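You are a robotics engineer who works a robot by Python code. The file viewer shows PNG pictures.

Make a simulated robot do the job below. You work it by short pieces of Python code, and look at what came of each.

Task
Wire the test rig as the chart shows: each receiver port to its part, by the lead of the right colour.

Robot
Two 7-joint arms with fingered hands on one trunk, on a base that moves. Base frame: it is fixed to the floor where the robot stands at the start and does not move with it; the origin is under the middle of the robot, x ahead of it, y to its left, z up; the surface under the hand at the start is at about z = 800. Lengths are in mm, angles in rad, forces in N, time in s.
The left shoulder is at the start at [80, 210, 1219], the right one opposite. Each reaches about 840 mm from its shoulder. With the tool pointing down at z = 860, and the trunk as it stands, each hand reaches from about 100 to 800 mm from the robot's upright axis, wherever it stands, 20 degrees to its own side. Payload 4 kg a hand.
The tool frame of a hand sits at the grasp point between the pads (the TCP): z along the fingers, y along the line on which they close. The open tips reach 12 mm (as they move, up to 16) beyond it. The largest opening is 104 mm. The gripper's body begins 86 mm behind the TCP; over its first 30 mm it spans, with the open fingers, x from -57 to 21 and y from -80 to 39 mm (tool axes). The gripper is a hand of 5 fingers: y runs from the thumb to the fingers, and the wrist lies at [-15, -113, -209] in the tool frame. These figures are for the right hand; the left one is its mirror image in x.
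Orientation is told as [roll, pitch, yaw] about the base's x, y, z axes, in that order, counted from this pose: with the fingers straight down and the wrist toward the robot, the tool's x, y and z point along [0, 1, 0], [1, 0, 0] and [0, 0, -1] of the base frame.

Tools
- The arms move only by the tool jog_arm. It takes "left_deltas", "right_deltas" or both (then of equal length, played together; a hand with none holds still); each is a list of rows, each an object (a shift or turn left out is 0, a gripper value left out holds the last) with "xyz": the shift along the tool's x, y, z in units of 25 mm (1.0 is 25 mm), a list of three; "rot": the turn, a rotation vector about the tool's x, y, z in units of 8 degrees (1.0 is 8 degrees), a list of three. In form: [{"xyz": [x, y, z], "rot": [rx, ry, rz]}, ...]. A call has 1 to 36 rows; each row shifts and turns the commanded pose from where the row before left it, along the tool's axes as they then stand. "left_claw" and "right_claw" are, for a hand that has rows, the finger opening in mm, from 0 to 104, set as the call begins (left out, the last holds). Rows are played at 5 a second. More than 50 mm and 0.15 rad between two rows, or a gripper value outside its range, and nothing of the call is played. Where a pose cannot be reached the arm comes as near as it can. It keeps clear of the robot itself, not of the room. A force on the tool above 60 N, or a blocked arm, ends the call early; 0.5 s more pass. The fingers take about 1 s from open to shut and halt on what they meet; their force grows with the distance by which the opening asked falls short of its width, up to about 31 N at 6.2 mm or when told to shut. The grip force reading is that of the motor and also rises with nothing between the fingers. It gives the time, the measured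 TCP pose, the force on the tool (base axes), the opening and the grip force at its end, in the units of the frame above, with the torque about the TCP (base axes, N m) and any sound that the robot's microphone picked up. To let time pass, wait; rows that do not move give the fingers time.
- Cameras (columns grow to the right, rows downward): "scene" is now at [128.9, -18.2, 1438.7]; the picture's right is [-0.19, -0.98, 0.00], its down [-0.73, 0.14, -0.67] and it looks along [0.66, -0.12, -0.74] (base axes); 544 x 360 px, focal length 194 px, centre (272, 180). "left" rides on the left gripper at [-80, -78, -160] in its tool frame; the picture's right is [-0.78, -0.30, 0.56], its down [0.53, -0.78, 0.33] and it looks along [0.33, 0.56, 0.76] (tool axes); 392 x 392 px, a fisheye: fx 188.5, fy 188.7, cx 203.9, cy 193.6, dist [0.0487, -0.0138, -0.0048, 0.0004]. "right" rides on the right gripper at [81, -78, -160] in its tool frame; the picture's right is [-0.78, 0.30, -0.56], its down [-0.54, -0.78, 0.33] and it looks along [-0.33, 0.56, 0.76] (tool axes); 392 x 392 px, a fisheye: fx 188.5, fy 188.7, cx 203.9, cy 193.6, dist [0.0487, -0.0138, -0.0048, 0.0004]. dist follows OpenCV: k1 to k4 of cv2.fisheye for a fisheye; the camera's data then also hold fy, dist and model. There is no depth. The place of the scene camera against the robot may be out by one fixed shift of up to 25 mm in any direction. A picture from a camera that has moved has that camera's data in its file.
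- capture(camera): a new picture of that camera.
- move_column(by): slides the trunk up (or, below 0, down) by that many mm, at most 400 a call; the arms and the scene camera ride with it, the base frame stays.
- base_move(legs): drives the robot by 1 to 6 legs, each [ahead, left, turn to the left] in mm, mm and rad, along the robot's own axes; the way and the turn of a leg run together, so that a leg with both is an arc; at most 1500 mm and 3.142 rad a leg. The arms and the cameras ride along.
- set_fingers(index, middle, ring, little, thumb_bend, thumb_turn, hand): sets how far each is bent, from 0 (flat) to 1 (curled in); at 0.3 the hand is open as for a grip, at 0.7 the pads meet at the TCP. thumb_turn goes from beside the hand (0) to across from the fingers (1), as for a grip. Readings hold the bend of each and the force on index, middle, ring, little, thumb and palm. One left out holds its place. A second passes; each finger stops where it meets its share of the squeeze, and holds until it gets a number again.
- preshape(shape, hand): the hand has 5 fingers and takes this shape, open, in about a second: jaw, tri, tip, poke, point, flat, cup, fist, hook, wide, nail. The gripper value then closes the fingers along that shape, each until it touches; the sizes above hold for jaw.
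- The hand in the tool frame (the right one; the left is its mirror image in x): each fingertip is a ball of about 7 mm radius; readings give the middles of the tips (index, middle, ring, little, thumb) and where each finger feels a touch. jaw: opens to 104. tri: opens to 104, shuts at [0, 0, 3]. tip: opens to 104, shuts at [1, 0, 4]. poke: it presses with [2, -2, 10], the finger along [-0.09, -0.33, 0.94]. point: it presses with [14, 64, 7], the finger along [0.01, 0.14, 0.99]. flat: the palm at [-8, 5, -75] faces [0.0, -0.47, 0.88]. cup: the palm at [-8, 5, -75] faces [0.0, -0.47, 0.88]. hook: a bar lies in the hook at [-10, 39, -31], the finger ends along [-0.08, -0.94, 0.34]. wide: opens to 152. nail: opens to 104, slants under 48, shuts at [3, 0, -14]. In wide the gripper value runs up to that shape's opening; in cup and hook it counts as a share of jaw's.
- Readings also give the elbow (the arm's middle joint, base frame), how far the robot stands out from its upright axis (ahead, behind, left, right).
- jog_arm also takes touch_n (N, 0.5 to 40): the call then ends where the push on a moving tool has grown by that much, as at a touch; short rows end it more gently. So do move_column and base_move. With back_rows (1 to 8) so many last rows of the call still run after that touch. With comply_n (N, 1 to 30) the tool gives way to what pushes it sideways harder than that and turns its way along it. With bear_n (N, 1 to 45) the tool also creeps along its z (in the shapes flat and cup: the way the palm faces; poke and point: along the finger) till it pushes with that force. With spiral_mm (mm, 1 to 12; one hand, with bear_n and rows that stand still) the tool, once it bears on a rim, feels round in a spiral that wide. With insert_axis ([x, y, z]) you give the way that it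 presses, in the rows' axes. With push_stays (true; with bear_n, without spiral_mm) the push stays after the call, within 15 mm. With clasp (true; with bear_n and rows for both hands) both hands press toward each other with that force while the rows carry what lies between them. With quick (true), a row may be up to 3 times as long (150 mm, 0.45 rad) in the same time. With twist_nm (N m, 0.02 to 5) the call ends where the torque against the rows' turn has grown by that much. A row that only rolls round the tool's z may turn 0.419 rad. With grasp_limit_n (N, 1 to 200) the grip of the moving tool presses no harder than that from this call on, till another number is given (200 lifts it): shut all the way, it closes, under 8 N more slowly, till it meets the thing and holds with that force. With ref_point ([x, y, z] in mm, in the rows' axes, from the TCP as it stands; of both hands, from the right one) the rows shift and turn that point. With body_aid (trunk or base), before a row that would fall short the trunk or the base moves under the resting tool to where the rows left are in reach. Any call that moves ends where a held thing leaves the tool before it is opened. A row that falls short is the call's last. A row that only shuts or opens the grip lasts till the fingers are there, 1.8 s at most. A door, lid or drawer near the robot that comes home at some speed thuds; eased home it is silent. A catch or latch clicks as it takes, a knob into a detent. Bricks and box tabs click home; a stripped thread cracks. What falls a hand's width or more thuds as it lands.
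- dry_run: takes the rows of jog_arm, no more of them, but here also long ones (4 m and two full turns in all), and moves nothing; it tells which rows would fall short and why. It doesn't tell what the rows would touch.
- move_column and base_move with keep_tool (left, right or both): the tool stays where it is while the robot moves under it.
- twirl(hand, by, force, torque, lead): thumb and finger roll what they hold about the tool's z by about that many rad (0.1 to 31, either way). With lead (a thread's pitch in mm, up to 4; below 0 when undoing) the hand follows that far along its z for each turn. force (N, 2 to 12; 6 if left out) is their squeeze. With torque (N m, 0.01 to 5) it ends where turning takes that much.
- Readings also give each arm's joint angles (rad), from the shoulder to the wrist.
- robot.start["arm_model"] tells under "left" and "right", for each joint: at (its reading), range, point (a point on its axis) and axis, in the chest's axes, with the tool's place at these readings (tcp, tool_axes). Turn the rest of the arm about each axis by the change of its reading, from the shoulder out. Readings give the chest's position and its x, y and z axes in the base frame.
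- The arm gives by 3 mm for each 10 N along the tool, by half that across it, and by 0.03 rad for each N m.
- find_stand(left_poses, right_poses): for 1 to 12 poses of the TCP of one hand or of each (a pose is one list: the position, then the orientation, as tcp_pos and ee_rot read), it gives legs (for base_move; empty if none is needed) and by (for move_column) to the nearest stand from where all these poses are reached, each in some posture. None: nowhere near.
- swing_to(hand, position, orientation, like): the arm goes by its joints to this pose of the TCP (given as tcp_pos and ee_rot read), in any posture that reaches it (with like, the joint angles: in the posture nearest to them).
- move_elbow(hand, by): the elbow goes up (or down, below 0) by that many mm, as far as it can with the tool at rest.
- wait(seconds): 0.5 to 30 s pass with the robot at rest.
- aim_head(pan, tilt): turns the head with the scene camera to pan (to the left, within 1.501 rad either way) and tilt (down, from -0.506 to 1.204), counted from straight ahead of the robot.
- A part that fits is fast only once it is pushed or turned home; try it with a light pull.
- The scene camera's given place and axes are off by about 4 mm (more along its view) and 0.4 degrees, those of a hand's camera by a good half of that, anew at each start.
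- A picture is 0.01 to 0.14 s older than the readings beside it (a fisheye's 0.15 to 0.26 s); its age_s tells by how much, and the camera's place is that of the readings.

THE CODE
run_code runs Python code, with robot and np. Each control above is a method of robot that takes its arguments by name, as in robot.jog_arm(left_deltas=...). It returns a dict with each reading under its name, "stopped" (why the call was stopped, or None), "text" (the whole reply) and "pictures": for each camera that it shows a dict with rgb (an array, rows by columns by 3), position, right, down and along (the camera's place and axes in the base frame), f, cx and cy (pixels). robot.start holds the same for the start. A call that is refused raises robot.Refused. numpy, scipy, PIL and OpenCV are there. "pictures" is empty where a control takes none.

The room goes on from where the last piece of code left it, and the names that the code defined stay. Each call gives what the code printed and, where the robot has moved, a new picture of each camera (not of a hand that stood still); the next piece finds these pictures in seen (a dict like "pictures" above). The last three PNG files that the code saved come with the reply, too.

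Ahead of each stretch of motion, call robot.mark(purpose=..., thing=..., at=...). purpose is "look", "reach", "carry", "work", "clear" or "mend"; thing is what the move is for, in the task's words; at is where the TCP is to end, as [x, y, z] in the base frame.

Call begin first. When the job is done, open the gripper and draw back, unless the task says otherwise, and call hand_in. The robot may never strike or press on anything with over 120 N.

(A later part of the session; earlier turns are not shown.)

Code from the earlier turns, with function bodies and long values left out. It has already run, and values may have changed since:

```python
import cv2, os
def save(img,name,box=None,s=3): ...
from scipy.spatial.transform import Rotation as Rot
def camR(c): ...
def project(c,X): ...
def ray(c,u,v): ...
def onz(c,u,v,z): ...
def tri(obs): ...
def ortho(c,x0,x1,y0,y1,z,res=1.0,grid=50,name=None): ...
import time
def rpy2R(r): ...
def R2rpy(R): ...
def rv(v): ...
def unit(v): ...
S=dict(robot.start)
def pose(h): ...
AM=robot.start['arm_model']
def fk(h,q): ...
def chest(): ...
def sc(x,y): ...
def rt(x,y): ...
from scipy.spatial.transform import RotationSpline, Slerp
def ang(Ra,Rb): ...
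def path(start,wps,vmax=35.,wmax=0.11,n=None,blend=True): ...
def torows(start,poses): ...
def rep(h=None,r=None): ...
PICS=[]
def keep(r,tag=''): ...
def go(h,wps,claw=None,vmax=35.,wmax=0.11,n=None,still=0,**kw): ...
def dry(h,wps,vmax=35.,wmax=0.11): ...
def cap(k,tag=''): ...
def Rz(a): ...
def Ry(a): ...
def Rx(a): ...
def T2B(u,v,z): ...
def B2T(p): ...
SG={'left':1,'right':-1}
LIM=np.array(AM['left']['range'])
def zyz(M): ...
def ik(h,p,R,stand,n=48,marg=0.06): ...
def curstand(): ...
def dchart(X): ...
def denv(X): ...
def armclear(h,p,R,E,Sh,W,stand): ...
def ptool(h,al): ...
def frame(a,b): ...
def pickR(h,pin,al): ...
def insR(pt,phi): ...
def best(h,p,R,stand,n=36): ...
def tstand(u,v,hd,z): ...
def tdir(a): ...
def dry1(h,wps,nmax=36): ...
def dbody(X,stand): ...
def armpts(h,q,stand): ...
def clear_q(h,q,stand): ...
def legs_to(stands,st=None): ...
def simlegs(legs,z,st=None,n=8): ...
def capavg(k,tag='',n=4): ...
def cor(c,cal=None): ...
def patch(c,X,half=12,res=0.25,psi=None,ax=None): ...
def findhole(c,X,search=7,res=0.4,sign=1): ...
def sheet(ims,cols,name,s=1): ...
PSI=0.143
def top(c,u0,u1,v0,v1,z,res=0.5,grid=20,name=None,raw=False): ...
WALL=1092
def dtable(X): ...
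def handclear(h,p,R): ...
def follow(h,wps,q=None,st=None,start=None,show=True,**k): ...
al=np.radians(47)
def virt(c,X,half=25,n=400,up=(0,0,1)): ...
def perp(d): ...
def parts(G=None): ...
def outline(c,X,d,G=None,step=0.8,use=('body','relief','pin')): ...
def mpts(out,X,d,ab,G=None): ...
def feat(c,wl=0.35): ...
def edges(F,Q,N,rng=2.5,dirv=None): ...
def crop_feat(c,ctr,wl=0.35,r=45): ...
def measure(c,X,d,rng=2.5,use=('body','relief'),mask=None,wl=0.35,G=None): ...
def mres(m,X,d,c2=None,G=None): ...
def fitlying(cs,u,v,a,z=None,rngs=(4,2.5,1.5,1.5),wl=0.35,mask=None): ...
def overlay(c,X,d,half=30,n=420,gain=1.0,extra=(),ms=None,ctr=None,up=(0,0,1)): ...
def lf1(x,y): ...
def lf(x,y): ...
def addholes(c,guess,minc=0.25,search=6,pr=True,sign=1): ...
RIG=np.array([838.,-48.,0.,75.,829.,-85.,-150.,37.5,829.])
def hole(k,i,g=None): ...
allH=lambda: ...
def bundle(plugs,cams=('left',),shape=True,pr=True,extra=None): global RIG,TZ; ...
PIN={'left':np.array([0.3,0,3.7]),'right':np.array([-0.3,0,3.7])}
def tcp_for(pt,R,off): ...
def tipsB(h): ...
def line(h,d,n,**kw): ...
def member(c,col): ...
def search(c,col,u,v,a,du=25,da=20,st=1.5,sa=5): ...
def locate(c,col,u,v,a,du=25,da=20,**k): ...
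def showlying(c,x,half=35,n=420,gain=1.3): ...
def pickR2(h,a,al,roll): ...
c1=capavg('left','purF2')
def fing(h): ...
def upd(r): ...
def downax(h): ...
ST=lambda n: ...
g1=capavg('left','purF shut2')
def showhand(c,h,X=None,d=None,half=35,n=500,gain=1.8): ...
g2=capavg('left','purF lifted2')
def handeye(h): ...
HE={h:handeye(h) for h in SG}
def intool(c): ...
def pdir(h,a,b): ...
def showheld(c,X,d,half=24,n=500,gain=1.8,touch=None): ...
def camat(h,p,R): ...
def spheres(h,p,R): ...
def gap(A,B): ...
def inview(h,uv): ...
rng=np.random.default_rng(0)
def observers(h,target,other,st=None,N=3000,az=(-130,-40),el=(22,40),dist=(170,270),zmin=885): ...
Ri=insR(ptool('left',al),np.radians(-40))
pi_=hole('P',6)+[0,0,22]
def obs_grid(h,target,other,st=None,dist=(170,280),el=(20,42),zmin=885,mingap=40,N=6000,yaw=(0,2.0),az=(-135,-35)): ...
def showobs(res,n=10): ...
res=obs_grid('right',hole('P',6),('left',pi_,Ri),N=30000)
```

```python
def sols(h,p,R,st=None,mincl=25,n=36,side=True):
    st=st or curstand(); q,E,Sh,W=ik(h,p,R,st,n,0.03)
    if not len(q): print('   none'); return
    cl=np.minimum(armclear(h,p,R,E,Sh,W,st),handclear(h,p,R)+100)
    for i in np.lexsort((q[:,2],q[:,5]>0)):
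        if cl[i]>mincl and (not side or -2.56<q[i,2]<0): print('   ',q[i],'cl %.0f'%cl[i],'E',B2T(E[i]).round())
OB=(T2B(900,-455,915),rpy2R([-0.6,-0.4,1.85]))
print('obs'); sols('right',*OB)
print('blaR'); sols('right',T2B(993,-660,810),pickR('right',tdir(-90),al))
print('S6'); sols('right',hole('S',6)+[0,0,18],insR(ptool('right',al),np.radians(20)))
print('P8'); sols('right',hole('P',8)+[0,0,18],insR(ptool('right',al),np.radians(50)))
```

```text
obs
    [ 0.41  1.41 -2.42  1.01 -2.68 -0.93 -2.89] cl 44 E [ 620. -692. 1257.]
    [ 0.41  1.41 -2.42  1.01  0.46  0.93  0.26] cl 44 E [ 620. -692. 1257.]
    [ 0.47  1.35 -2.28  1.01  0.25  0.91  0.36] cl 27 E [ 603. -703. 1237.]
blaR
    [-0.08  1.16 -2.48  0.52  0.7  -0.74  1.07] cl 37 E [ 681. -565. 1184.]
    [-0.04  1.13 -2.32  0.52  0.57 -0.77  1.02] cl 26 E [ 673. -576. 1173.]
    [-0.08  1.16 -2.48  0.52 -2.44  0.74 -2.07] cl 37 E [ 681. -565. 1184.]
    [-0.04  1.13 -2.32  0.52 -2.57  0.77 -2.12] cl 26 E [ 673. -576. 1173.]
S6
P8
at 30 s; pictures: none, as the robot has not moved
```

```python
def best2(h,p,R,stand,n=24):
    q,E,Sh,W=ik(h,p,R,stand,n,0.08)
    if not len(q): return -999,None,None
    ok=(q[:,2]>-2.2)&(q[:,2]<1.0)&(q[:,5]<-0.2)
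    if not ok.any(): return -998,None,None
    q,E=q[ok],E[ok]; cl=armclear(h,p,R,E,Sh,W,stand); i=np.argmax(cl)
    return min(cl[i],handclear(h,p,R)+30),q[i],E[i]
tasks={}
for nm,(u,v,a) in dict(whiL=(1029,-131,90),blaL=(984,-240,90),greyL=(1050,-333,90),grnL=(971,-407,90),purN=(640,-10,110)).items():
    tasks[nm]=('left',[(T2B(u,v,810),pickR('left',tdir(a),al))])
for nm,(u,v,a) in dict(whiR=(1029,-555,-90),blaR=(993,-660,-90),greyR=(1054,-755,-90),grnR=(971,-828,-90),oraF=(930,-745,0)).items():
    tasks[nm]=('right',[(T2B(u,v,810),pickR('right',tdir(a),al))])
for i in (1,6,9): tasks['LP%d'%i]=('left',[(hole('P',i)+[0,0,18],insR(ptool('left',al),np.radians(f))) for f in(-55,-40,-25)])
for i in (4,8,9): tasks['LS%d'%i]=('left',[(hole('S',i)+[0,0,18],insR(ptool('left',al),np.radians(f))) for f in(-40,-20,0)])
for i in (7,9): tasks['RP%d'%i]=('right',[(hole('P',i)+[0,0,18],insR(ptool('right',al),np.radians(f))) for f in(40,55,70)])
for i in (3,6,9): tasks['RS%d'%i]=('right',[(hole('S',i)+[0,0,18],insR(ptool('right',al),np.radians(f))) for f in(0,20,40)])
for k,i in(('P',1),('P',6),('P',9),('S',8)):
    tasks['O%s%d'%(k,i)]=('right',[(hole(k,i)+T2B(150,-70,92),rpy2R([-0.6,-0.4,1.85])),(hole(k,i)+T2B(110,-110,95),rpy2R([-0.4,-0.6,1.45]))])
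print(' '*24,' '.join('%5s'%k for k in tasks))
for st in [(u,v,hd,z) for u,v,hd in((415,-250,-0.36),(480,-250,0),(480,-350,-0.2),(480,-350,0),(480,-350,0.2),(480,-450,0),(480,-450,0.2)) for z in(1340,1400,1460)]:
    o=[max(best2(h,p,R,tstand(*st))[0] for p,R in L_) for h,L_ in tasks.values()]
    print('%-24s'%str(st),' '.join('%5s'%('%d'%x if x>-900 else '-') for x in o))
```

```text
whiL  blaL greyL  grnL  purN  whiR  blaR greyR  grnR  oraF   LP1   LP6   LP9   LS4   LS8   LS9   RP7   RP9   RS3   RS6   RS9   OP1   OP6   OP9   OS8
(415, -250, -0.36, 1340)    40    40     -     -    33     -     -     -     -     -    62    62    60    61    61    60    15   -17    20    -3     0   -27   -31     0     -
(415, -250, -0.36, 1400)     -     -     -     -    33     -     -     -     -     -    62    62    60    61    60     -    -4   -38    15   -33     -    -5    -6     -     -
(415, -250, -0.36, 1460)     -     -     -     -    33     -     -     -     -     -    62    62    60    61     -     -     -     -   -11   -54     -    21   -31     -     -
(480, -250, 0, 1340)        40     -     -     -    33    40    40    21    14     -    62    62    60    61    60     -     4    15    38     5    14    -8   -16    19    43
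(480, -250, 0, 1400)         -     -     -     -    33    40    40     -    40     -    62    62    60    61     0     -    33    41    55    33    -8    21     7    35     -
(480, -250, 0, 1460)         -     -     -     -    33     -     -     -     -     -    62    62    37    61     -     -    59    32    60    58     -    14    34    27     -
(480, -350, -0.2, 1340)     40    40     -     -    33    40    40    21    37     -    62    62    60    61    61    61    54    39    60    26    75    92    12    62    80
(480, -350, -0.2, 1400)     40    40     -     -    33     -    40     -    34     -    62    62    60    61    60    60    57    39    60    28    67    95    14    61    55
(480, -350, -0.2, 1460)      -     -     -     -    33     -     -     -     -     -    62    62    60    61    60     -    60    60    56    47    33    91    26    62     -
(480, -350, 0, 1340)        40    40     -     -    33    40    40    21    40     -    62    62    60    61    61    60    19    41    61    27    75   -35     4    55    76
(480, -350, 0, 1400)        40    40     -     -    33    40    40    21    40    15    62    62    60    61    60    51    27    43    60    31    75    11     9    58    97
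(480, -350, 0, 1460)         -     -     -     -    33     -     -     -     -     -    62    62    60    61    44     -    60    57    60    50    31   100    25    42     -
(480, -350, 0.2, 1340)      40    40     -     -    33    40    40    21    40     -    62    62    60    61    60    34    38    60    41    57    75     4    24    28    69
(480, -350, 0.2, 1400)       -     -     -     -    33    40    40    21    40    55    62    60    60    61    58     -    45    56    60    29    75    12    35    49    96
(480, -350, 0.2, 1460)       -     -     -     -    33     -    40     -    40     -    62    62    60    61     -     -    55    60    60    53    71     7    40    37     -
(480, -450, 0, 1340)        40    40    25    40    33    40    40    21    40    55    62    62    60    61    60    61    60    60    61    60    81   114    70    95   112
(480, -450, 0, 1400)        40    40     -     -    33     -    40    21    40     -    62    62    60    61    60    60    60    60    60    60    78   114    65    91   118
(480, -450, 0, 1460)         -     -     -     -    33     -     -     -    40    55    62    60    60    61    60    57    60    60    23    60    75   100    36    89   118
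(480, -450, 0.2, 1340)      40    40     -     -    33    40    40    21    40     -    62    62    60    61    60    60    60    60    61    52    81   114    62   105   118
(480, -450, 0.2, 1400)       -    40     -     -    33    40    40    21    40    55    62    60    60    61    60    60    60    60    60    53    81   114    59   105   118
(480, -450, 0.2, 1460)       -     -     -     -    33     -    40     -    40    55    62    60    54    61    55    16    60    60    60    60    81   114    38    93   118
at 30 s; pictures: none, as the robot has not moved
```

```python
ST2=tstand(472,-450,0,1340)
def obs_grid(h,target,other,st=None,dist=(170,280),el=(20,42),zmin=885,mingap=40,N=6000,yaw=(0,2.0),az=(-135,-35),mincl=35):
    st=st or curstand(); res=[]; O=spheres(*other); m=-SG[h]
    for k in range(N):
        rpy=np.array([rng.uniform(-.8,.8),rng.uniform(-1.1,.1),PSI+m*rng.uniform(*yaw)]); R=rpy2R(rpy)
        a=np.radians(rng.uniform(*az))*m; e=np.radians(rng.uniform(*el)); d=rng.uniform(*dist)
        C=target+d*np.array([np.cos(a+PSI)*np.cos(e),np.sin(a+PSI)*np.cos(e),np.sin(e)]); p=C-R@HE[h][0]
        sp=spheres(h,p,R)
        if (sp[0][:,2]-sp[1]).min()<zmin: continue
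        g=gap(sp,O)
        if g<mingap: continue
        uv=project(camat(h,p,R),target)
        if not inview(h,uv): continue
        q,E,Sh,W=ik(h,p,R,st,36,0.15)
        ok=(q[:,2]>-2.1)&(q[:,2]<1.0)&(q[:,5]<-0.25); q,E=q[ok],E[ok]
        if not len(q): continue
        cl=np.minimum(armclear(h,p,R,E,Sh,W,st),handclear(h,p,R)+15); i=np.argmax(np.minimum(cl,65)-3*np.abs(q[:,[2,4,6]]).sum(1))
        if cl[i]<mincl: continue
        res.append(dict(p=p,R=R,q=q[i],E=E[i],cl=cl[i],gap=g,az=np.degrees(a),el=np.degrees(e),d=d,uv=uv,low=(sp[0][:,2]-sp[1]).min()))
    res.sort(key=lambda r:r['d']+2*r['el']-min(r['cl'],70)-0.5*min(r['gap'],80)+10*np.abs(r['q'][[4,6]]).sum())
    return res
res=obs_grid('right',hole('P',6),('left',pi_,Ri),ST2,N=50000,zmin=880); showobs(res,14); print(len(res))
for nm,(p,R) in dict(blaR=(T2B(993,-660,810),pickR('right',tdir(-90),al)),S6=(hole('S',6)+[0,0,18],insR(ptool('right',al),np.radians(20))),P8=(hole('P',8)+[0,0,18],insR(ptool('right',al),np.radians(50)))).items():
    print(nm); sols('right',p,R,ST2,40,24)
```

```text
az -79 el 33 d 242 cl 75 gap 104 low 886 [157.  32.] tcp [ 935. -481.  896.] rpy [-0.79  0.05  1.93] E [ 677. -859. 1153.] q [ 0.93  0.87 -2.07  1.58  0.85 -0.27 -1.14]
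az -81 el 40 d 225 cl 76 gap 80 low 883 [96. 82.] tcp [ 913. -446.  896.] rpy [-0.6  -0.17  1.87] E [ 686. -849. 1148.] q [ 0.87  0.85 -2.03  1.54  1.37 -0.27 -1.37]
az -80 el 31 d 172 cl 37 gap 50 low 880 [ 53. 129.] tcp [ 886. -380.  906.] rpy [-0.76 -0.61  2.12] E [ 656. -808. 1100.] q [ 0.85  0.62 -1.93  1.23  2.69 -0.65 -2.82]
az -81 el 35 d 248 cl 75 gap 95 low 898 [143.  48.] tcp [ 923. -474.  908.] rpy [-0.78  0.01  1.96] E [ 675. -864. 1157.] q [ 0.95  0.88 -2.08  1.62  1.   -0.27 -1.26]
az -80 el 37 d 214 cl 72 gap 57 low 895 [98. 90.] tcp [ 900. -415.  910.] rpy [-0.76 -0.23  2.09] E [ 684. -843. 1142.] q [ 0.86  0.82 -2.04  1.5   2.07 -0.29 -2.25]
az -79 el 39 d 216 cl 73 gap 63 low 899 [90. 90.] tcp [ 903. -414.  913.] rpy [-0.74 -0.23  2.06] E [ 687. -843. 1143.] q [ 0.86  0.83 -2.02  1.51  1.99 -0.27 -2.14]
az -89 el 41 d 242 cl 65 gap 76 low 881 [140.  78.] tcp [ 893. -479.  890.] rpy [-0.59  0.03  1.84] E [ 675. -860. 1153.] q [ 0.94  0.87 -2.09  1.68  0.74 -0.44 -0.83]
az -82 el 40 d 195 cl 66 gap 41 low 884 [ 69. 147.] tcp [ 876. -385.  903.] rpy [-0.58 -0.46  2.06] E [ 690. -825. 1130.] q [ 0.79  0.77 -1.99  1.37  2.46 -0.45 -2.42]
az -86 el 40 d 201 cl 65 gap 60 low 890 [ 61. 135.] tcp [ 888. -408.  909.] rpy [-0.6  -0.45  1.92] E [ 675. -843. 1136.] q [ 0.9   0.79 -2.09  1.46  2.61 -0.29 -2.55]
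az -84 el 28 d 212 cl 42 gap 88 low 890 [ 39. 149.] tcp [ 895. -431.  921.] rpy [-0.64 -0.79  1.95] E [ 619. -821. 1095.] q [ 1.07  0.59 -1.95  1.21  2.69 -0.82 -2.69]
az -82 el 38 d 244 cl 80 gap 86 low 896 [114.  73.] tcp [ 913. -460.  909.] rpy [-0.68 -0.12  1.95] E [ 679. -862. 1157.] q [ 0.93  0.89 -2.06  1.59  1.42 -0.28 -1.52]
az -68 el 39 d 228 cl 79 gap 80 low 895 [72. 94.] tcp [ 922. -404.  911.] rpy [-0.61 -0.31  2.09] E [ 713. -824. 1146.] q [ 0.71  0.85 -1.88  1.34  2.19 -0.48 -2.18]
az -86 el 36 d 192 cl 48 gap 56 low 895 [ 59. 134.] tcp [ 883. -398.  915.] rpy [-0.71 -0.51  2.03] E [ 644. -830. 1110.] q [ 0.98  0.67 -2.03  1.41  2.5  -0.46 -2.63]
az -84 el 40 d 225 cl 69 gap 54 low 897 [108.  97.] tcp [ 891. -426.  910.] rpy [-0.7  -0.14  2.04] E [ 683. -849. 1147.] q [ 0.88  0.84 -2.05  1.59  1.46 -0.29 -1.62]
269
blaR
    [-0.02  1.1  -2.51  0.92  0.71 -1.23  1.52] cl 41 E [ 827. -666. 1219.]
    [ 0.08  1.03 -2.33  0.92  0.5  -1.3   1.42] cl 41 E [ 813. -695. 1197.]
    [ 0.16  0.94 -2.14  0.92  0.3  -1.35  1.3 ] cl 41 E [ 793. -717. 1171.]
    [ 0.23  0.83 -1.95  0.92  0.09 -1.37  1.19] cl 41 E [ 768. -731. 1144.]
    [ 0.28  0.72 -1.75  0.92 -0.12 -1.37  1.07] cl 41 E [ 739. -734. 1117.]
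    [-0.02  1.1  -2.51  0.92 -2.43  1.23 -1.63] cl 41 E [ 827. -666. 1219.]
    [ 0.08  1.03 -2.33  0.92 -2.64  1.3  -1.73] cl 41 E [ 813. -695. 1197.]
S6
    [ 0.59  1.04 -2.51  1.44 -1.28 -0.35 -2.86] cl 61 E [ 767. -818. 1203.]
    [ 0.9   0.81 -2.3   1.44 -0.26 -0.03  2.  ] cl 58 E [ 680. -847. 1143.]
    [ 0.59  1.04 -2.51  1.44  1.86  0.35  0.28] cl 61 E [ 767. -818. 1203.]
    [ 0.75  0.93 -2.4   1.44  1.83  0.18  0.1 ] cl 61 E [ 725. -840. 1173.]
P8
    [ 0.82  1.   -2.44  1.42  2.77 -0.38 -1.18] cl 61 E [ 719. -860. 1190.]
    [ 0.98  0.88 -2.33  1.42  2.27 -0.48 -0.85] cl 61 E [ 674. -867. 1159.]
    [ 1.13  0.75 -2.24  1.42  1.93 -0.63 -0.69] cl 56 E [ 628. -860. 1129.]
    [ 0.82  1.   -2.44  1.42 -0.37  0.38  1.96] cl 61 E [ 719. -860. 1190.]
    [ 0.98  0.88 -2.33  1.42 -0.87  0.48  2.29] cl 61 E [ 674. -867. 1159.]
    [ 1.13  0.75 -2.24  1.42 -1.21  0.63  2.46] cl 56 E [ 628. -860. 1129.]
at 30 s; pictures: none, as the robot has not moved
```

```python
print(B2T(np.r_[curstand()[:2],0]),curstand()[2]-PSI)
for sts in ([ST2],[tstand(425,-390,-0.22,1340),ST2]):
    lg=legs_to(sts); print(lg); print(simlegs(lg,1340,n=8 if len(sts)>1 else 12)[0].round())
OB=(T2B(915,-450,898),rpy2R([-0.75,-0.08,1.95]))
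def descobs(h,OB,target,other,st=None):
    c_=camat(h,*OB); w=B2T(c_['position']-target); sp=spheres(h,*OB)
    print('az %.0f el %.0f d %.0f'%(np.degrees(np.arctan2(w[1],w[0])),np.degrees(np.arcsin(w[2]/np.linalg.norm(w))),np.linalg.norm(w)),'uv',project(c_,target),'gap %.0f low %.0f handclear %.0f'%(gap(sp,spheres(*other)),(sp[0][:,2]-sp[1]).min(),handclear(h,*OB)),'cam',B2T(c_['position']),'wrist',B2T(sp[0][0]))
descobs('right',OB,hole('P',6),('left',pi_,Ri)); sols('right',*OB,ST2,40,36)
```

```text
[ 415.14 -249.81    0.  ] -0.363
[[92.57249087049806, -187.66393571891757, 0.363]]
[[51. 57. 64. 71. 72. 66. 60. 54. 48. 43. 37. 32.]
 [86. 72. 59. 46. 35. 27. 22. 19. 18. 22. 29. 37.]]
[[49.778936913581845, -131.55105560163042, 0.143], [53.41028023979, -54.58780456143399, 0.22]]
[[49. 54. 58. 63. 67. 66. 64. 56. 53. 50. 47. 44. 39. 35. 33. 32.]
 [93. 86. 79. 73. 69. 67. 68. 70. 61. 53. 46. 41. 38. 36. 36. 37.]]
az -82 el 36 d 223 uv [124.13  60.28] gap 76 low 886 handclear 142 cam [ 771.94 -570.65  953.84] wrist [ 816.57 -602.96 1051.6 ]
    [ 0.47  1.3  -2.49  1.57 -1.19 -0.39  1.63] cl 129 E [ 808. -803. 1276.]
    [ 0.56  1.22 -2.4   1.57 -1.18 -0.28  1.49] cl 125 E [ 787. -825. 1252.]
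    [ 0.66  1.14 -2.31  1.57 -1.07 -0.17  1.25] cl 115 E [ 762. -842. 1226.]
    [ 0.75  1.04 -2.23  1.57 -0.45 -0.08  0.5 ] cl 100 E [ 735. -852. 1199.]
    [ 0.83  0.94 -2.15  1.57  0.85 -0.11 -0.93] cl 85 E [ 707. -855. 1172.]
    [ 0.91  0.84 -2.08  1.57  1.14 -0.21 -1.35] cl 68 E [ 677. -852. 1146.]
    [ 0.99  0.73 -2.01  1.57  1.19 -0.33 -1.53] cl 49 E [ 648. -842. 1121.]
    [ 0.47  1.3  -2.49  1.57  1.95  0.39 -1.51] cl 129 E [ 808. -803. 1276.]
    [ 0.56  1.22 -2.4   1.57  1.96  0.28 -1.65] cl 125 E [ 787. -825. 1252.]
    [ 0.66  1.14 -2.31  1.57  2.07  0.17 -1.89] cl 115 E [ 762. -842. 1226.]
    [ 0.75  1.04 -2.23  1.57  2.69  0.08 -2.64] cl 100 E [ 735. -852. 1199.]
    [ 0.83  0.94 -2.15  1.57 -2.29  0.11  2.21] cl 85 E [ 707. -855. 1172.]
    [ 0.91  0.84 -2.08  1.57 -2.    0.21  1.79] cl 68 E [ 677. -852. 1146.]
    [ 0.99  0.73 -2.01  1.57 -1.95  0.33  1.61] cl 49 E [ 648. -842. 1121.]
at 30 s; pictures: none, as the robot has not moved
```

```python
robot.mark(purpose='carry',thing='the purple lead to receiver port 6',at=list(hole('P',6)+[0,0,15]))
upd(robot.move_column(by=50)); print(S['stopped'])
r=upd(robot.base_move(legs=lg)); rep(); fing('left')
print(B2T(np.r_[curstand()[:2],0]),curstand()[2]-PSI)
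r=upd(robot.aim_head(pan=0.1,tilt=1.2))
time.sleep(0.3); s=capavg('scene','stand2'); l=capavg('left','stand2'); rr=capavg('right','stand2')
top(s,480,1120,-900,200,806,0.8,40,'a.png')
sheet([showheld(g2,np.array([-2.,-1,5.5]),ptool('left',al)),showheld(l,np.array([-2.,-1,5.5]),ptool('left',al),touch=S['left_touch'])],2,'b.png')
```

```text
None
left p [936.  174.6 883.5] rpy [0.824, -0.051, -1.011] F [0.6, -0.7, -0.2] T [0.0, -0.03, -0.01] w 7.4 gf 4.0 ff [3.6, 0.0, 0.0, 0.0, 3.5, 0.0] elb [636.2, -77.2, 1057.4] q [0.862, 0.393, 0.201, 1.042, 0.972, -1.388, -2.648]
right p [1103.3 -844.  1123.3] rpy [0.0, -0.352, 0.089] F [-0.5, -0.2, -0.4] T [0.01, 0.01, 0.01] w 104.0 gf 0.0 ff [0.0, 0.0, 0.0, 0.0, 0.1, 0.1] elb [755.3, -706.0, 1097.0] q [1.007, 0.695, -0.068, 1.47, 0.764, -1.422, -0.7]
stopped None clock 34.1 chest [534.7, -375.5, 1340.1] base [532.2, -372.1, 0.145]
tips [-1.5, 10.7, 4.4] [1.0, -12.7, 2.9] touch [[-2.2, 5.2, 4.0], None, None, None, [-1.1, -7.4, 3.7]] ff [3.6, 0.0, 0.0, 0.0, 3.5, 0.0] w 7.4 gf 4.0 meanF None world [957.76  30.36 879.96 948.79  52.1  881.62]
[ 473.74 -444.15    0.  ] 0.0020000000000000018
at 35 s; pictures: scene, right, left, a.png, b.png
```

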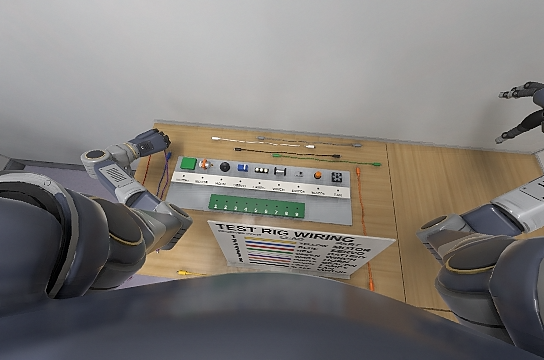

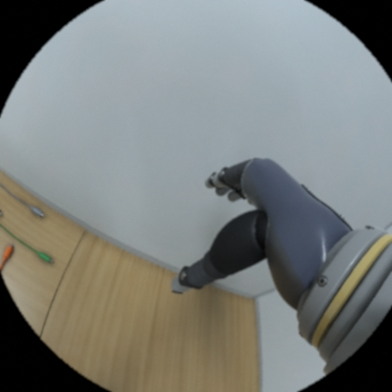

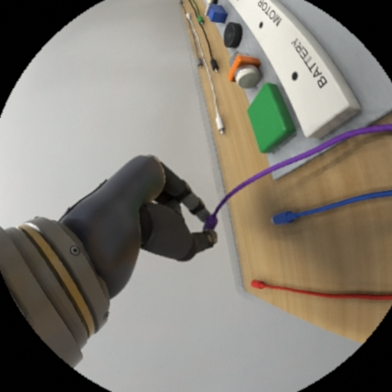

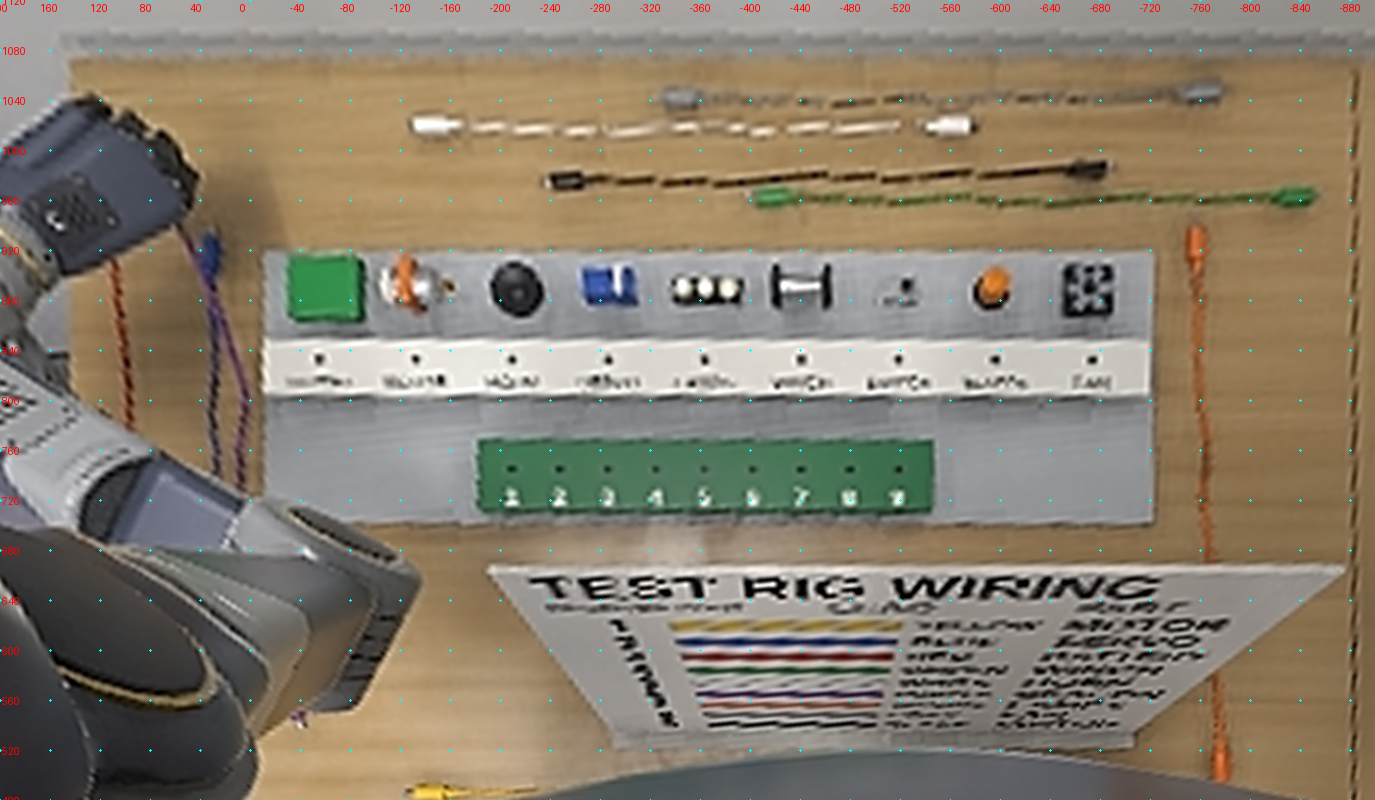

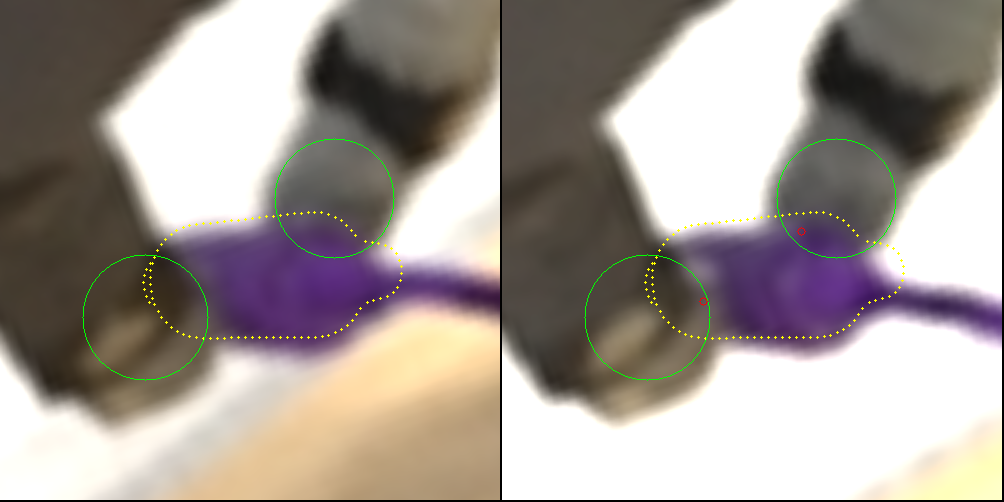

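```python
def slerp(Ra,Rb,t): return Slerp([0,1],Rot.from_matrix(np.array([Ra,Rb])))(t).as_matrix()
pl,Rl=pose('left'); Ri=insR(ptool('left',al),np.radians(-40))
PX=np.array([-2.5,-1.2,5.5])
pi_=tcp_for(hole('P',6)+[0,0,19+22],Ri,PX)
wl=[(T2B(945,-110,925),slerp(Rl,Ri,0.25)),(T2B(830,-300,915),slerp(Rl,Ri,0.75)),(pi_,Ri)]
follow('left',wl)
pr_,Rr_=pose('right')
wr=[(T2B(940,-680,1030),slerp(Rr_,OB[1],0.6)),OB]
q,o=follow('right',wr); print(np.array([B2T(k[2]) for k in o]).round())
```

```text
clear [31, 25, 18, 16, 8, 3, 3, 5, 10, 5, 1, -3, 2, 5, 8, 8, 11, 8] max dq 0.98 elbow [ 492.8  -149.9  1051.77] q [-0.25 -0.23  0.31  1.58  1.04 -1.4  -0.71]
clear [28, 15, 0, -18, -35, -50, -53, -49, -50, -53, -56, -47, -52, -52, -48, -46, -46, -44, -45, -47] max dq 1.43 elbow [ 594.36 -502.99 1049.65] q [ 1.34 -0.24 -1.28  1.58  0.75 -1.19 -2.33]
[[ 647. -801. 1094.]
 [ 643. -786. 1085.]
 [ 638. -767. 1074.]
 [ 632. -747. 1065.]
 [ 625. -728. 1057.]
 [ 617. -708. 1051.]
 [ 599. -699. 1046.]
 [ 590. -680. 1042.]
 [ 572. -673. 1040.]
 [ 564. -657. 1039.]
 [ 549. -654. 1039.]
 [ 535. -651. 1039.]
 [ 540. -614. 1042.]
 [ 538. -589. 1046.]
 [ 531. -578. 1049.]
 [ 526. -567. 1053.]
 [ 519. -569. 1053.]
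 [ 516. -571. 1053.]
 [ 516. -575. 1052.]
 [ 517. -583. 1050.]]
at 35 s; pictures: none, as the robot has not moved
```

```python
def pathclear(h,q0,q1,st=None,n=12,other=None):
    st=st or curstand(); cl=[];pp_=[];lo=[];gp=[]
    for t in np.linspace(0,1,n+1)[1:]:
        p,R,pts=armpts(h,q0+(q1-q0)*t,st); sp=spheres(h,p,R)
        cl.append(min(armclear(h,p,R,pts[3][None],pts[1],pts[5],st)[0],handclear(h,p,R)+15)); pp_.append(B2T(p)); lo.append((sp[0][:,2]-sp[1]).min())
        if other: gp.append(gap(sp,spheres(*other)))
    return np.array(cl),np.array(pp_),np.array(lo),np.array(gp)
def swingplan(h,p,R,q0=None,st=None,want=55,top=3,show=True,other=None,minq6=0.0,wq=6):
    st=st or curstand(); q0=np.array(S[h+'_joint angles'] if q0 is None else q0)
    Q,E,Sh,W=ik(h,p,R,st,60,0.12); cl=armclear(h,p,R,E,Sh,W,st); dq=np.linalg.norm(Q-q0,axis=1)
    pre=np.minimum(cl,want)-wq*dq-100*(np.abs(Q[:,5])<minq6); out=[]
    for i in np.argsort(-pre)[:10]:
        c_,pp_,lo,gp=pathclear(h,q0,Q[i],st,other=other); out.append((min(c_[2:].min(),want)+0.5*min(cl[i],want)-wq*dq[i]-100*(abs(Q[i,5])<minq6),Q[i],E[i],c_,pp_,lo,gp))
    out.sort(key=lambda o:-o[0])
    if show:
        for o in out[:top]: print('q',o[1],'E',B2T(o[2]).round(),'cl',o[3].round())
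        o=out[0]; print('tcp path',o[4][1::2].round().tolist(),'low',o[5].round(),'gap',o[6].round())
    return out[0][1]
def swing(h,p,R,q): return upd(robot.swing_to(hand=h,position=[float(k) for k in p],orientation=[float(k) for k in R2rpy(R)],like=[float(k) for k in q]))
print(S['left_joint angles']); ql=swingplan('left',pi_,Ri)
print(S['right_joint angles']); qr=swingplan('right',*OB,other=('left',pi_,Ri),minq6=0.2)
```

```text
[0.862, 0.394, 0.201, 1.04, 0.972, -1.386, -2.649]
q [ 1.66  0.63 -2.28  1.58  1.56 -0.83 -0.54] E [ 520.  -49. 1104.] cl [ 47.  57.  66.  76.  76.  79.  90. 110. 118. 120. 102.  87.]
q [ 1.58  0.68 -2.29  1.58  1.64 -0.76 -0.54] E [ 535.  -34. 1115.] cl [ 48.  57.  67.  68.  63.  66.  78.  99. 123. 123. 104.  87.]
q [ 1.51  0.74 -2.3   1.58  1.72 -0.69 -0.55] E [ 551.  -21. 1127.] cl [ 48.  58.  69.  57.  51.  54.  66.  89. 121. 127. 106.  87.]
tcp path [[988.0, 14.0, 920.0], [1008.0, -46.0, 935.0], [998.0, -127.0, 926.0], [952.0, -218.0, 901.0], [867.0, -307.0, 875.0], [752.0, -388.0, 867.0]] low [893. 908. 918. 921. 919. 912. 900. 886. 873. 862. 855. 857.] gap []
[1.007, 0.695, -0.068, 1.468, 0.764, -1.422, -0.7]
q [ 1.1   0.62 -1.97  1.58  1.21 -0.44 -1.67] E [ 619. -824. 1101.] cl [32. 33. 33. 19. 12. 13. 22. 39. 44. 45. 39. 29.]
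q [ 1.06  0.69 -2.    1.58  1.22 -0.37 -1.61] E [ 636. -835. 1114.] cl [33. 35. 26. 11.  3.  5. 15. 33. 52. 54. 51. 40.]
q [ 1.01  0.76 -2.04  1.58  1.22 -0.3  -1.53] E [ 653. -843. 1128.] cl [34. 37. 20.  3. -4. -3.  8. 27. 55. 64. 63. 52.]
tcp path [[1028.0, -919.0, 1111.0], [1066.0, -831.0, 1083.0], [1076.0, -730.0, 1042.0], [1055.0, -626.0, 994.0], [1000.0, -530.0, 944.0], [917.0, -450.0, 899.0]] low [1103. 1095. 1083. 1068. 1050. 1029. 1006.  982.  957.  932.  909.  887.] gap [545. 512. 477. 441. 403. 363. 323. 283. 243. 195. 133.  70.]
at 35 s; pictures: none, as the robot has not moved
```

```python
mid=(T2B(900,-780,1050),rpy2R([-0.35,-0.2,1.1]))
qm=swingplan('right',*mid,want=70,minq6=0.2)
qr=swingplan('right',*OB,q0=qm,other=('left',pi_,Ri),minq6=0.2,want=70)
c_=camat('right',*mid); print([project(c_,hole(k,i)).round() for k,i in(('S',9),('S',5),('P',9),('P',5))])
```

```text
q [ 1.74  1.43 -1.91  1.87  1.99 -0.53 -1.3 ] E [ 485. -944. 1303.] cl [ 49.  66.  66.  60.  58.  60.  67.  79.  96. 117. 144. 140.]
q [ 1.71  1.5  -1.97  1.87  2.13 -0.45 -1.39] E [ 494. -948. 1327.] cl [ 50.  68.  61.  54.  52.  55.  63.  76.  93. 116. 143. 140.]
q [ 1.67  1.58 -2.03  1.87  2.3  -0.39 -1.51] E [ 505. -950. 1351.] cl [ 51.  68.  55.  49.  48.  52.  61.  75.  93. 115. 142. 140.]
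tcp path [[1014.0, -955.0, 1203.0], [1037.0, -901.0, 1239.0], [1038.0, -845.0, 1230.0], [1016.0, -803.0, 1184.0], [970.0, -782.0, 1119.0], [901.0, -780.0, 1051.0]] low [1149. 1183. 1207. 1220. 1222. 1213. 1194. 1169. 1138. 1105. 1070. 1037.] gap []
q [ 0.64  1.18 -2.36  1.58  1.96  0.22 -1.73] E [ 772. -834. 1239.] cl [137. 136. 137. 131. 127. 126. 128. 133. 130. 126. 122. 120.]
q [ 0.58  1.23 -2.41  1.58  1.92  0.29 -1.62] E [ 787. -823. 1254.] cl [137. 136. 137. 130. 126. 126. 128. 133. 134. 131. 128. 126.]
q [ 0.96  0.83 -2.08  1.58  1.2  -0.23 -1.43] E [ 670. -849. 1143.] cl [137. 136. 137. 135. 130. 128. 119. 108.  96.  85.  75.  63.]
tcp path [[932.0, -730.0, 1027.0], [952.0, -674.0, 1002.0], [961.0, -616.0, 976.0], [957.0, -558.0, 950.0], [942.0, -501.0, 924.0], [917.0, -450.0, 899.0]] low [1025. 1013. 1001.  988.  975.  962.  949.  936.  924.  911.  899.  887.] gap [371. 347. 323. 298. 271. 244. 216. 188. 160. 131. 100.  70.]
[array([ 59., 180.]), array([77., 66.]), array([ 29., 100.]), array([49., 54.])]
at 35 s; pictures: none, as the robot has not moved
```

```python
q0=np.array(S['right_joint angles']); qr=np.array([0.92,0.85,-2.08,1.58,1.15,-0.21,-1.35])
for add in ([0.1,0.0,0,0.25,0,0,0],[0.2,0.05,0,0.3,0,0,0],[0.15,-0.05,0,0.3,0,0,0]):
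    qm=(q0+qr)/2+add; a_=pathclear('right',q0,qm,n=6); b_=pathclear('right',qm,qr,n=6)
    print(add,a_[0].round(),b_[0].round(),a_[1][1::2].round().tolist(),b_[1][1::2].round().tolist())
    p,R,pts=armpts('right',qm,curstand()); c_=camat('right',p,R); print(R2rpy(R),B2T(pts[3]),[project(c_,hole(k,i)).round() for k,i in(('S',9),('S',5),('P',9),('P',5))])
```

```text
[0.1, 0.0, 0, 0.25, 0, 0, 0] [36. 41. 30. 17. 16. 24.] [28. 42. 66. 78. 77. 69.] [[1038.0, -915.0, 1161.0], [1080.0, -807.0, 1176.0], [1081.0, -678.0, 1168.0]] [[1062.0, -568.0, 1086.0], [1005.0, -487.0, 994.0], [920.0, -446.0, 902.0]]
[-0.86 -0.32  1.26] [ 637.49 -839.05 1118.58] [array([-10000., -10000.]), array([-10000., -10000.]), array([-10000., -10000.]), array([-10000., -10000.])]
[0.2, 0.05, 0, 0.3, 0, 0, 0] [39. 46. 41. 30. 28. 35.] [32. 41. 62. 83. 78. 69.] [[1030.0, -931.0, 1175.0], [1069.0, -838.0, 1201.0], [1073.0, -723.0, 1198.0]] [[1066.0, -598.0, 1104.0], [1010.0, -501.0, 1002.0], [920.0, -446.0, 902.0]]
[-0.94 -0.3   1.22] [ 622.83 -856.37 1128.94] [array([-10000., -10000.]), array([-10000., -10000.]), array([-10000., -10000.]), array([-10000., -10000.])]
[0.15, -0.05, 0, 0.3, 0, 0, 0] [35. 38. 38. 28. 27. 37.] [38. 50. 70. 75. 74. 69.] [[1032.0, -918.0, 1159.0], [1070.0, -812.0, 1175.0], [1069.0, -683.0, 1171.0]] [[1055.0, -567.0, 1091.0], [1001.0, -484.0, 998.0], [920.0, -446.0, 902.0]]
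[-0.85 -0.36  1.24] [ 623.12 -832.83 1108.69] [array([-10000., -10000.]), array([-10000., -10000.]), array([-10000., -10000.]), array([-10000., -10000.])]
at 35 s; pictures: none, as the robot has not moved
```

```python
for mid in [(T2B(830,-880,1040),rpy2R([-0.2,-0.1,0.8])),(T2B(850,-860,1010),rpy2R([-0.4,-0.1,1.0]))]:
    qm,o=follow('right',[mid]); print(B2T(o[-1][2]))
    a_=pathclear('right',qm,qr); print(a_[0].round(),a_[1][1::2].round().tolist())
    c_=camat('right',*mid); print([project(c_,hole(k,i)).round() for k,i in(('S',9),('S',5),('P',9),('P',5))])
```

```text
clear [31, 26, 19, 13, 7, 3, -1, -4, -6] max dq 0.14 elbow [ 676.27 -651.33 1052.58] q [ 1.26  0.37 -0.23  1.8   0.9  -1.89 -1.34]
[ 576.54 -741.06 1052.58]
[-0.  7. 12. 19. 26. 33. 42. 50. 59. 67. 70. 69.] [[928.0, -830.0, 1054.0], [998.0, -747.0, 1056.0], [1029.0, -648.0, 1040.0], [1022.0, -554.0, 1006.0], [982.0, -482.0, 958.0], [920.0, -446.0, 902.0]]
[array([ 84., 141.]), array([71., 49.]), array([39., 86.]), array([42., 47.])]
clear [31, 24, 16, 8, 2, -2, -7, -10, -13, -13, -12] max dq 0.15 elbow [ 651.32 -622.45 1043.83] q [ 1.38  0.24 -0.41  1.81  0.93 -1.73 -1.64]
[ 555.96 -708.92 1043.83]
[-8.  1.  7. 14. 20. 27. 36. 45. 54. 63. 67. 69.] [[940.0, -806.0, 1029.0], [1000.0, -724.0, 1035.0], [1024.0, -629.0, 1024.0], [1013.0, -542.0, 996.0], [975.0, -477.0, 953.0], [920.0, -446.0, 902.0]]
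[array([ 91., 121.]), array([103.,  23.]), array([61., 48.]), array([76., 10.])]
at 35 s; pictures: none, as the robot has not moved
```

```python
def fkfast(h,Q,st):
    m=AM[h]; n=len(Q); R=np.tile(np.eye(3),(n,1,1)); t=np.zeros((n,3)); pts=[]
    for i in range(7):
        a=unit(m['axis'][i]); p=np.array(m['point'][i]); pts.append(R@p+t)
        Ri=Rot.from_rotvec(np.outer(Q[:,i]-m['at'][i],a)).as_matrix(); t=np.einsum('nij,nj->ni',R,p-Ri@p)+t; R=R@Ri
    C=Rz(st[2]); c=np.array([st[0],st[1],st[3]])+C@np.array([3,0,0])
    return (R@np.array(m['tcp'])+t)@C.T+c, C@R@np.array(m['tool_axes']).T, np.stack(pts,1)@C.T+c
def qclear(h,Q,st=None,other=None,zmin=850):
    st=st or curstand(); p,R,pts=fkfast(h,Q,st); Sh,E,W=pts[:,1],pts[:,3],pts[:,5]; t=np.linspace(0,1,7)[None,:,None]
    U=Sh[:,None]+(E-Sh)[:,None]*t; F=E[:,None]+(W-E)[:,None]*t
    cl=np.minimum(denv(U).min(1)-60,denv(F).min(1)-58); bd=np.minimum(dbody(U[:,4:],st).min(1),dbody(F,st).min(1))-25
    c0,r0=spheres(h,np.zeros(3),np.eye(3)); X=p[:,None]+np.einsum('nij,kj->nki',R,c0)
    hc=(np.minimum(np.minimum(dchart(X),WALL-B2T(X)[...,0]),dbody(X,st))-r0).min(1)+10; lo=(X[...,2]-r0).min(1)
    out=np.minimum(np.minimum(cl,bd),hc)
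    if other is not None:
        O=spheres(*other); out=np.minimum(out,(np.linalg.norm(X[:,:,None]-O[0][None,None],axis=3)-r0[None,:,None]-O[1]).min((1,2))+15)
    return out,p,lo
def via(h,q0,q1,want=50,other=None,zmin=870,iters=25,show=True,st=None):
    q0=np.array(q0);q1=np.array(q1); t=np.linspace(0,1,7)[1:,None]
    def cost(qm):
        Q=np.vstack([q0[None],q0+(qm-q0)*t,qm+(q1-qm)*t]); cl,p,lo=qclear(h,Q,st,other)
        wv=np.minimum(want,np.minimum(cl[0]+8*np.arange(13),cl[-1]+8*np.arange(13)[::-1])); zl=np.minimum(zmin,np.minimum(lo[0]+15*np.arange(13),lo[-1]+15*np.arange(13)[::-1]))
        return 4*np.maximum(0,wv-cl).max()+3*np.maximum(0,zl-lo).max()+0.15*np.linalg.norm(np.diff(p,axis=0),axis=1).sum()+12*(np.linalg.norm(qm-q0)+np.linalg.norm(q1-qm)),cl,p
    mu=(q0+q1)/2; sd=np.full(7,0.35); bq=mu; bc=cost(mu)[0]
    for it in range(iters):
        C=np.clip(mu+sd*rng.standard_normal((30,7)),LIM[:,0]+.15,LIM[:,1]-.15); cs=np.array([cost(c_)[0] for c_ in C]); i=np.argsort(cs)[:6]
        mu=C[i].mean(0); sd=0.6*sd+0.45*C[i].std(0)+0.003
        if cs[i[0]]<bc: bc=cs[i[0]]; bq=C[i[0]]
    c_,cl,p=cost(bq)
    if show: print('via',bq,'cl',cl.round(),B2T(p)[::2].round().tolist())
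    p,R,_=fkfast(h,bq[None],st or curstand()); return bq,p[0],R[0]
qm,pm,Rm=via('right',q0,qr,want=45)
c_=camat('right',pm,Rm); print(R2rpy(Rm),[project(c_,hole(k,i)).round() for k,i in(('S',9),('S',5),('P',9),('P',5))])
```

```text
via [ 1.35  0.76 -1.42  1.73  0.97 -1.08 -0.98] cl [33. 41. 50. 47. 46. 56. 81. 77. 81. 81. 77. 73. 70.] [[972.0, -987.0, 1125.0], [1009.0, -918.0, 1119.0], [1018.0, -828.0, 1074.0], [980.0, -728.0, 1003.0], [992.0, -617.0, 970.0], [968.0, -519.0, 936.0], [920.0, -446.0, 902.0]]
[-0.45  0.03  1.17] [array([ 29., 159.]), array([92., 16.]), array([17., 52.]), array([59., -0.])]
at 35 s; pictures: none, as the robot has not moved
```

```python
pi_=tcp_for(hole('P',6)+[0,0,19+30],Ri,PX)
ql=swingplan('left',pi_,Ri,show=False); print(ql)
robot.mark(purpose='carry',thing='the purple lead to receiver port 6',at=list(pi_))
r=swing('left',pi_,Ri,ql); rep('left'); fing('left')
time.sleep(0.3); l=capavg('left','P6 hover'); s=capavg('scene','P6 hover')
top(s,480,1120,-900,200,806,0.8,40,'a.png')
sheet([showheld(l,PX,ptool('left',al),touch=S['left_touch'],gain=1.3),showheld(l,PX,ptool('left',al),half=100,gain=1.2)],2,'b.png')
```

```text
[ 1.67  0.64 -2.27  1.61  1.55 -0.84 -0.51]
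left p [ 800.8 -277.   873.9] rpy [-0.746, 0.002, -0.559] F [-0.4, 0.1, 0.3] T [0.0, 0.01, 0.02] w 7.7 gf 2.9 ff [3.5, 0.0, 0.0, 0.0, 3.7, 0.1] elb [519.1, 22.8, 1109.9] q [1.681, 0.642, -2.269, 1.611, 1.555, -0.85, -0.52]
stopped None clock 39.8 chest [532.8, -376.1, 1339.5] base [532.1, -372.0, 0.145]
tips [-0.7, 9.6, 4.4] [1.0, -12.2, 2.7] touch [[-1.9, 5.3, 5.1], None, None, None, [-0.8, -6.9, 3.3]] ff [3.5, 0.0, 0.0, 0.0, 3.7, 0.1] w 7.7 gf 2.9 meanF None world [ 758.22 -397.17  871.12  743.12 -381.25  871.26]
at 40 s; pictures: scene, left, a.png, b.png
```

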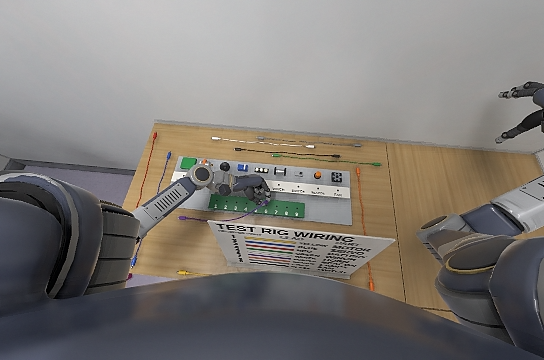

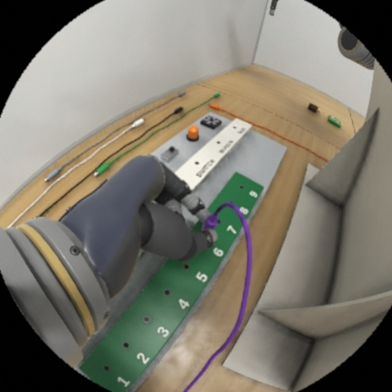

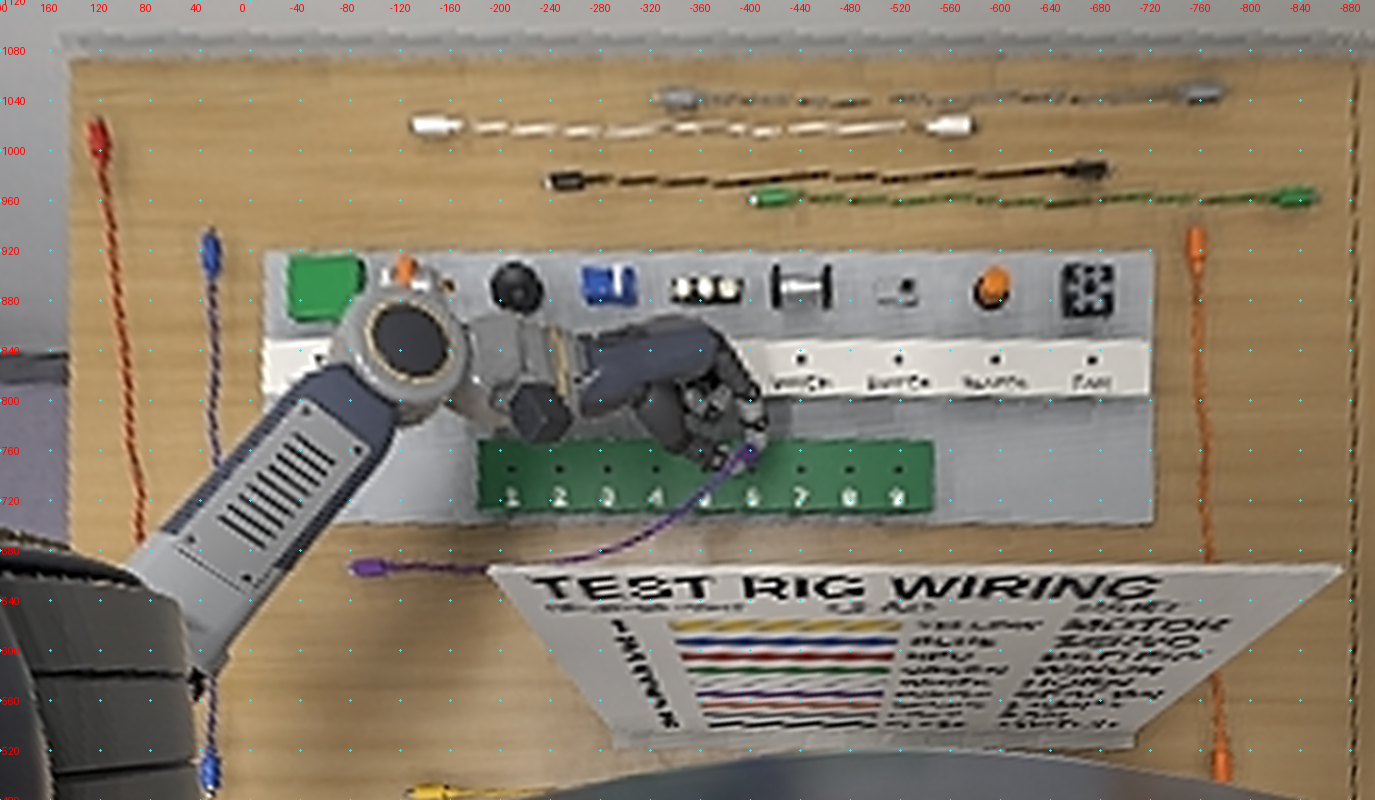

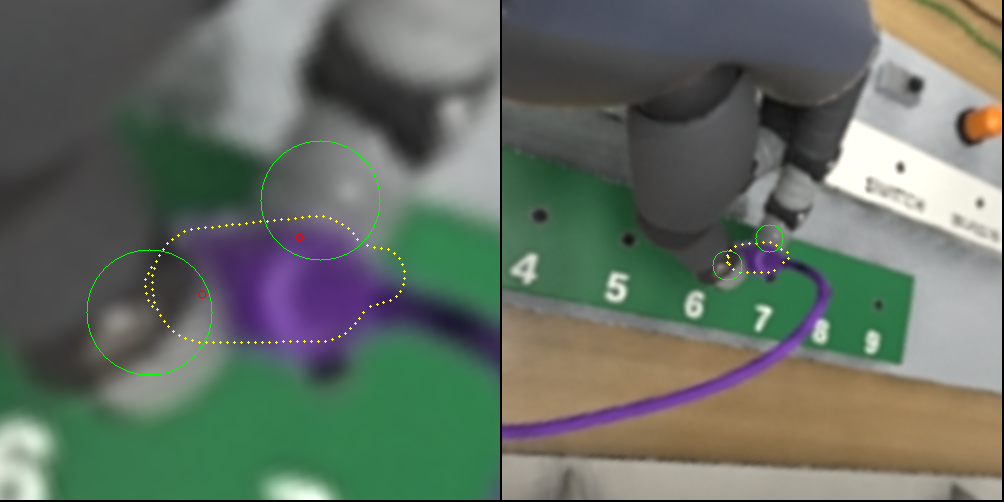

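```python
robot.mark(purpose='look',thing='the purple plug at receiver port 6',at=list(OB[0]))
upd(robot.preshape(shape='tip',hand='right'))
r=swing('right',pm,Rm,qm); rep('right')
time.sleep(0.3); R1=capavg('right','mid')
pr_,Rr_=pose('right'); p2,R2,_=fkfast('right',(qm+(qr-qm)*0.15)[None],curstand())
go('right',[(p2[0],R2[0])],claw=24,n=4)
print(pathclear('right',np.array(S['right_joint angles']),qr,other=('left',*pose('left')))[::3])
r=swing('right',*OB,qr); rep('right')
time.sleep(0.3); R2p=capavg('right','P6 obs')
sheet([virt(R2p,hole('P',6)+[0,0,25],60,700)[0],cv2.resize(R1['rgb'],(700,700))],2,'a.png')
```

```text
right p [1072.7 -580.4 1003.2] rpy [-0.45, 0.033, 1.164] F [-0.5, 0.5, -0.7] T [0.04, -0.05, 0.0] w 103.9 gf 0.0 ff [0.0, 0.0, 0.0, 0.1, 0.1, 0.0] elb [695.0, -763.9, 1116.4] q [1.333, 0.733, -1.395, 1.742, 0.941, -1.1, -0.984]
stopped None clock 44.3 chest [532.6, -375.6, 1339.9] base [532.1, -372.0, 0.145]
(array([65.03, 66.65, 68.33, 70.06, 71.85, 72.71, 71.91, 71.21, 70.59, 70.09, 69.71, 69.45]), array([283.2 , 263.52, 243.82, 224.17, 204.64, 185.05, 164.42, 144.15, 124.33, 105.07,  86.52,  68.84]))
right p [ 969.2 -315.5  898.2] rpy [-0.743, -0.081, 1.946] F [-0.2, -1.0, 0.3] T [-0.02, -0.03, 0.02] w 23.3 gf 0.1 ff [0.1, 0.0, 0.0, 0.0, 0.0, 0.0] elb [797.3, -744.2, 1154.8] q [0.908, 0.867, -2.103, 1.583, 1.114, -0.185, -1.286]
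stopped None clock 47.2 chest [532.7, -374.1, 1340.1] base [532.1, -372.0, 0.145]
at 47 s; pictures: scene, right, a.png
```

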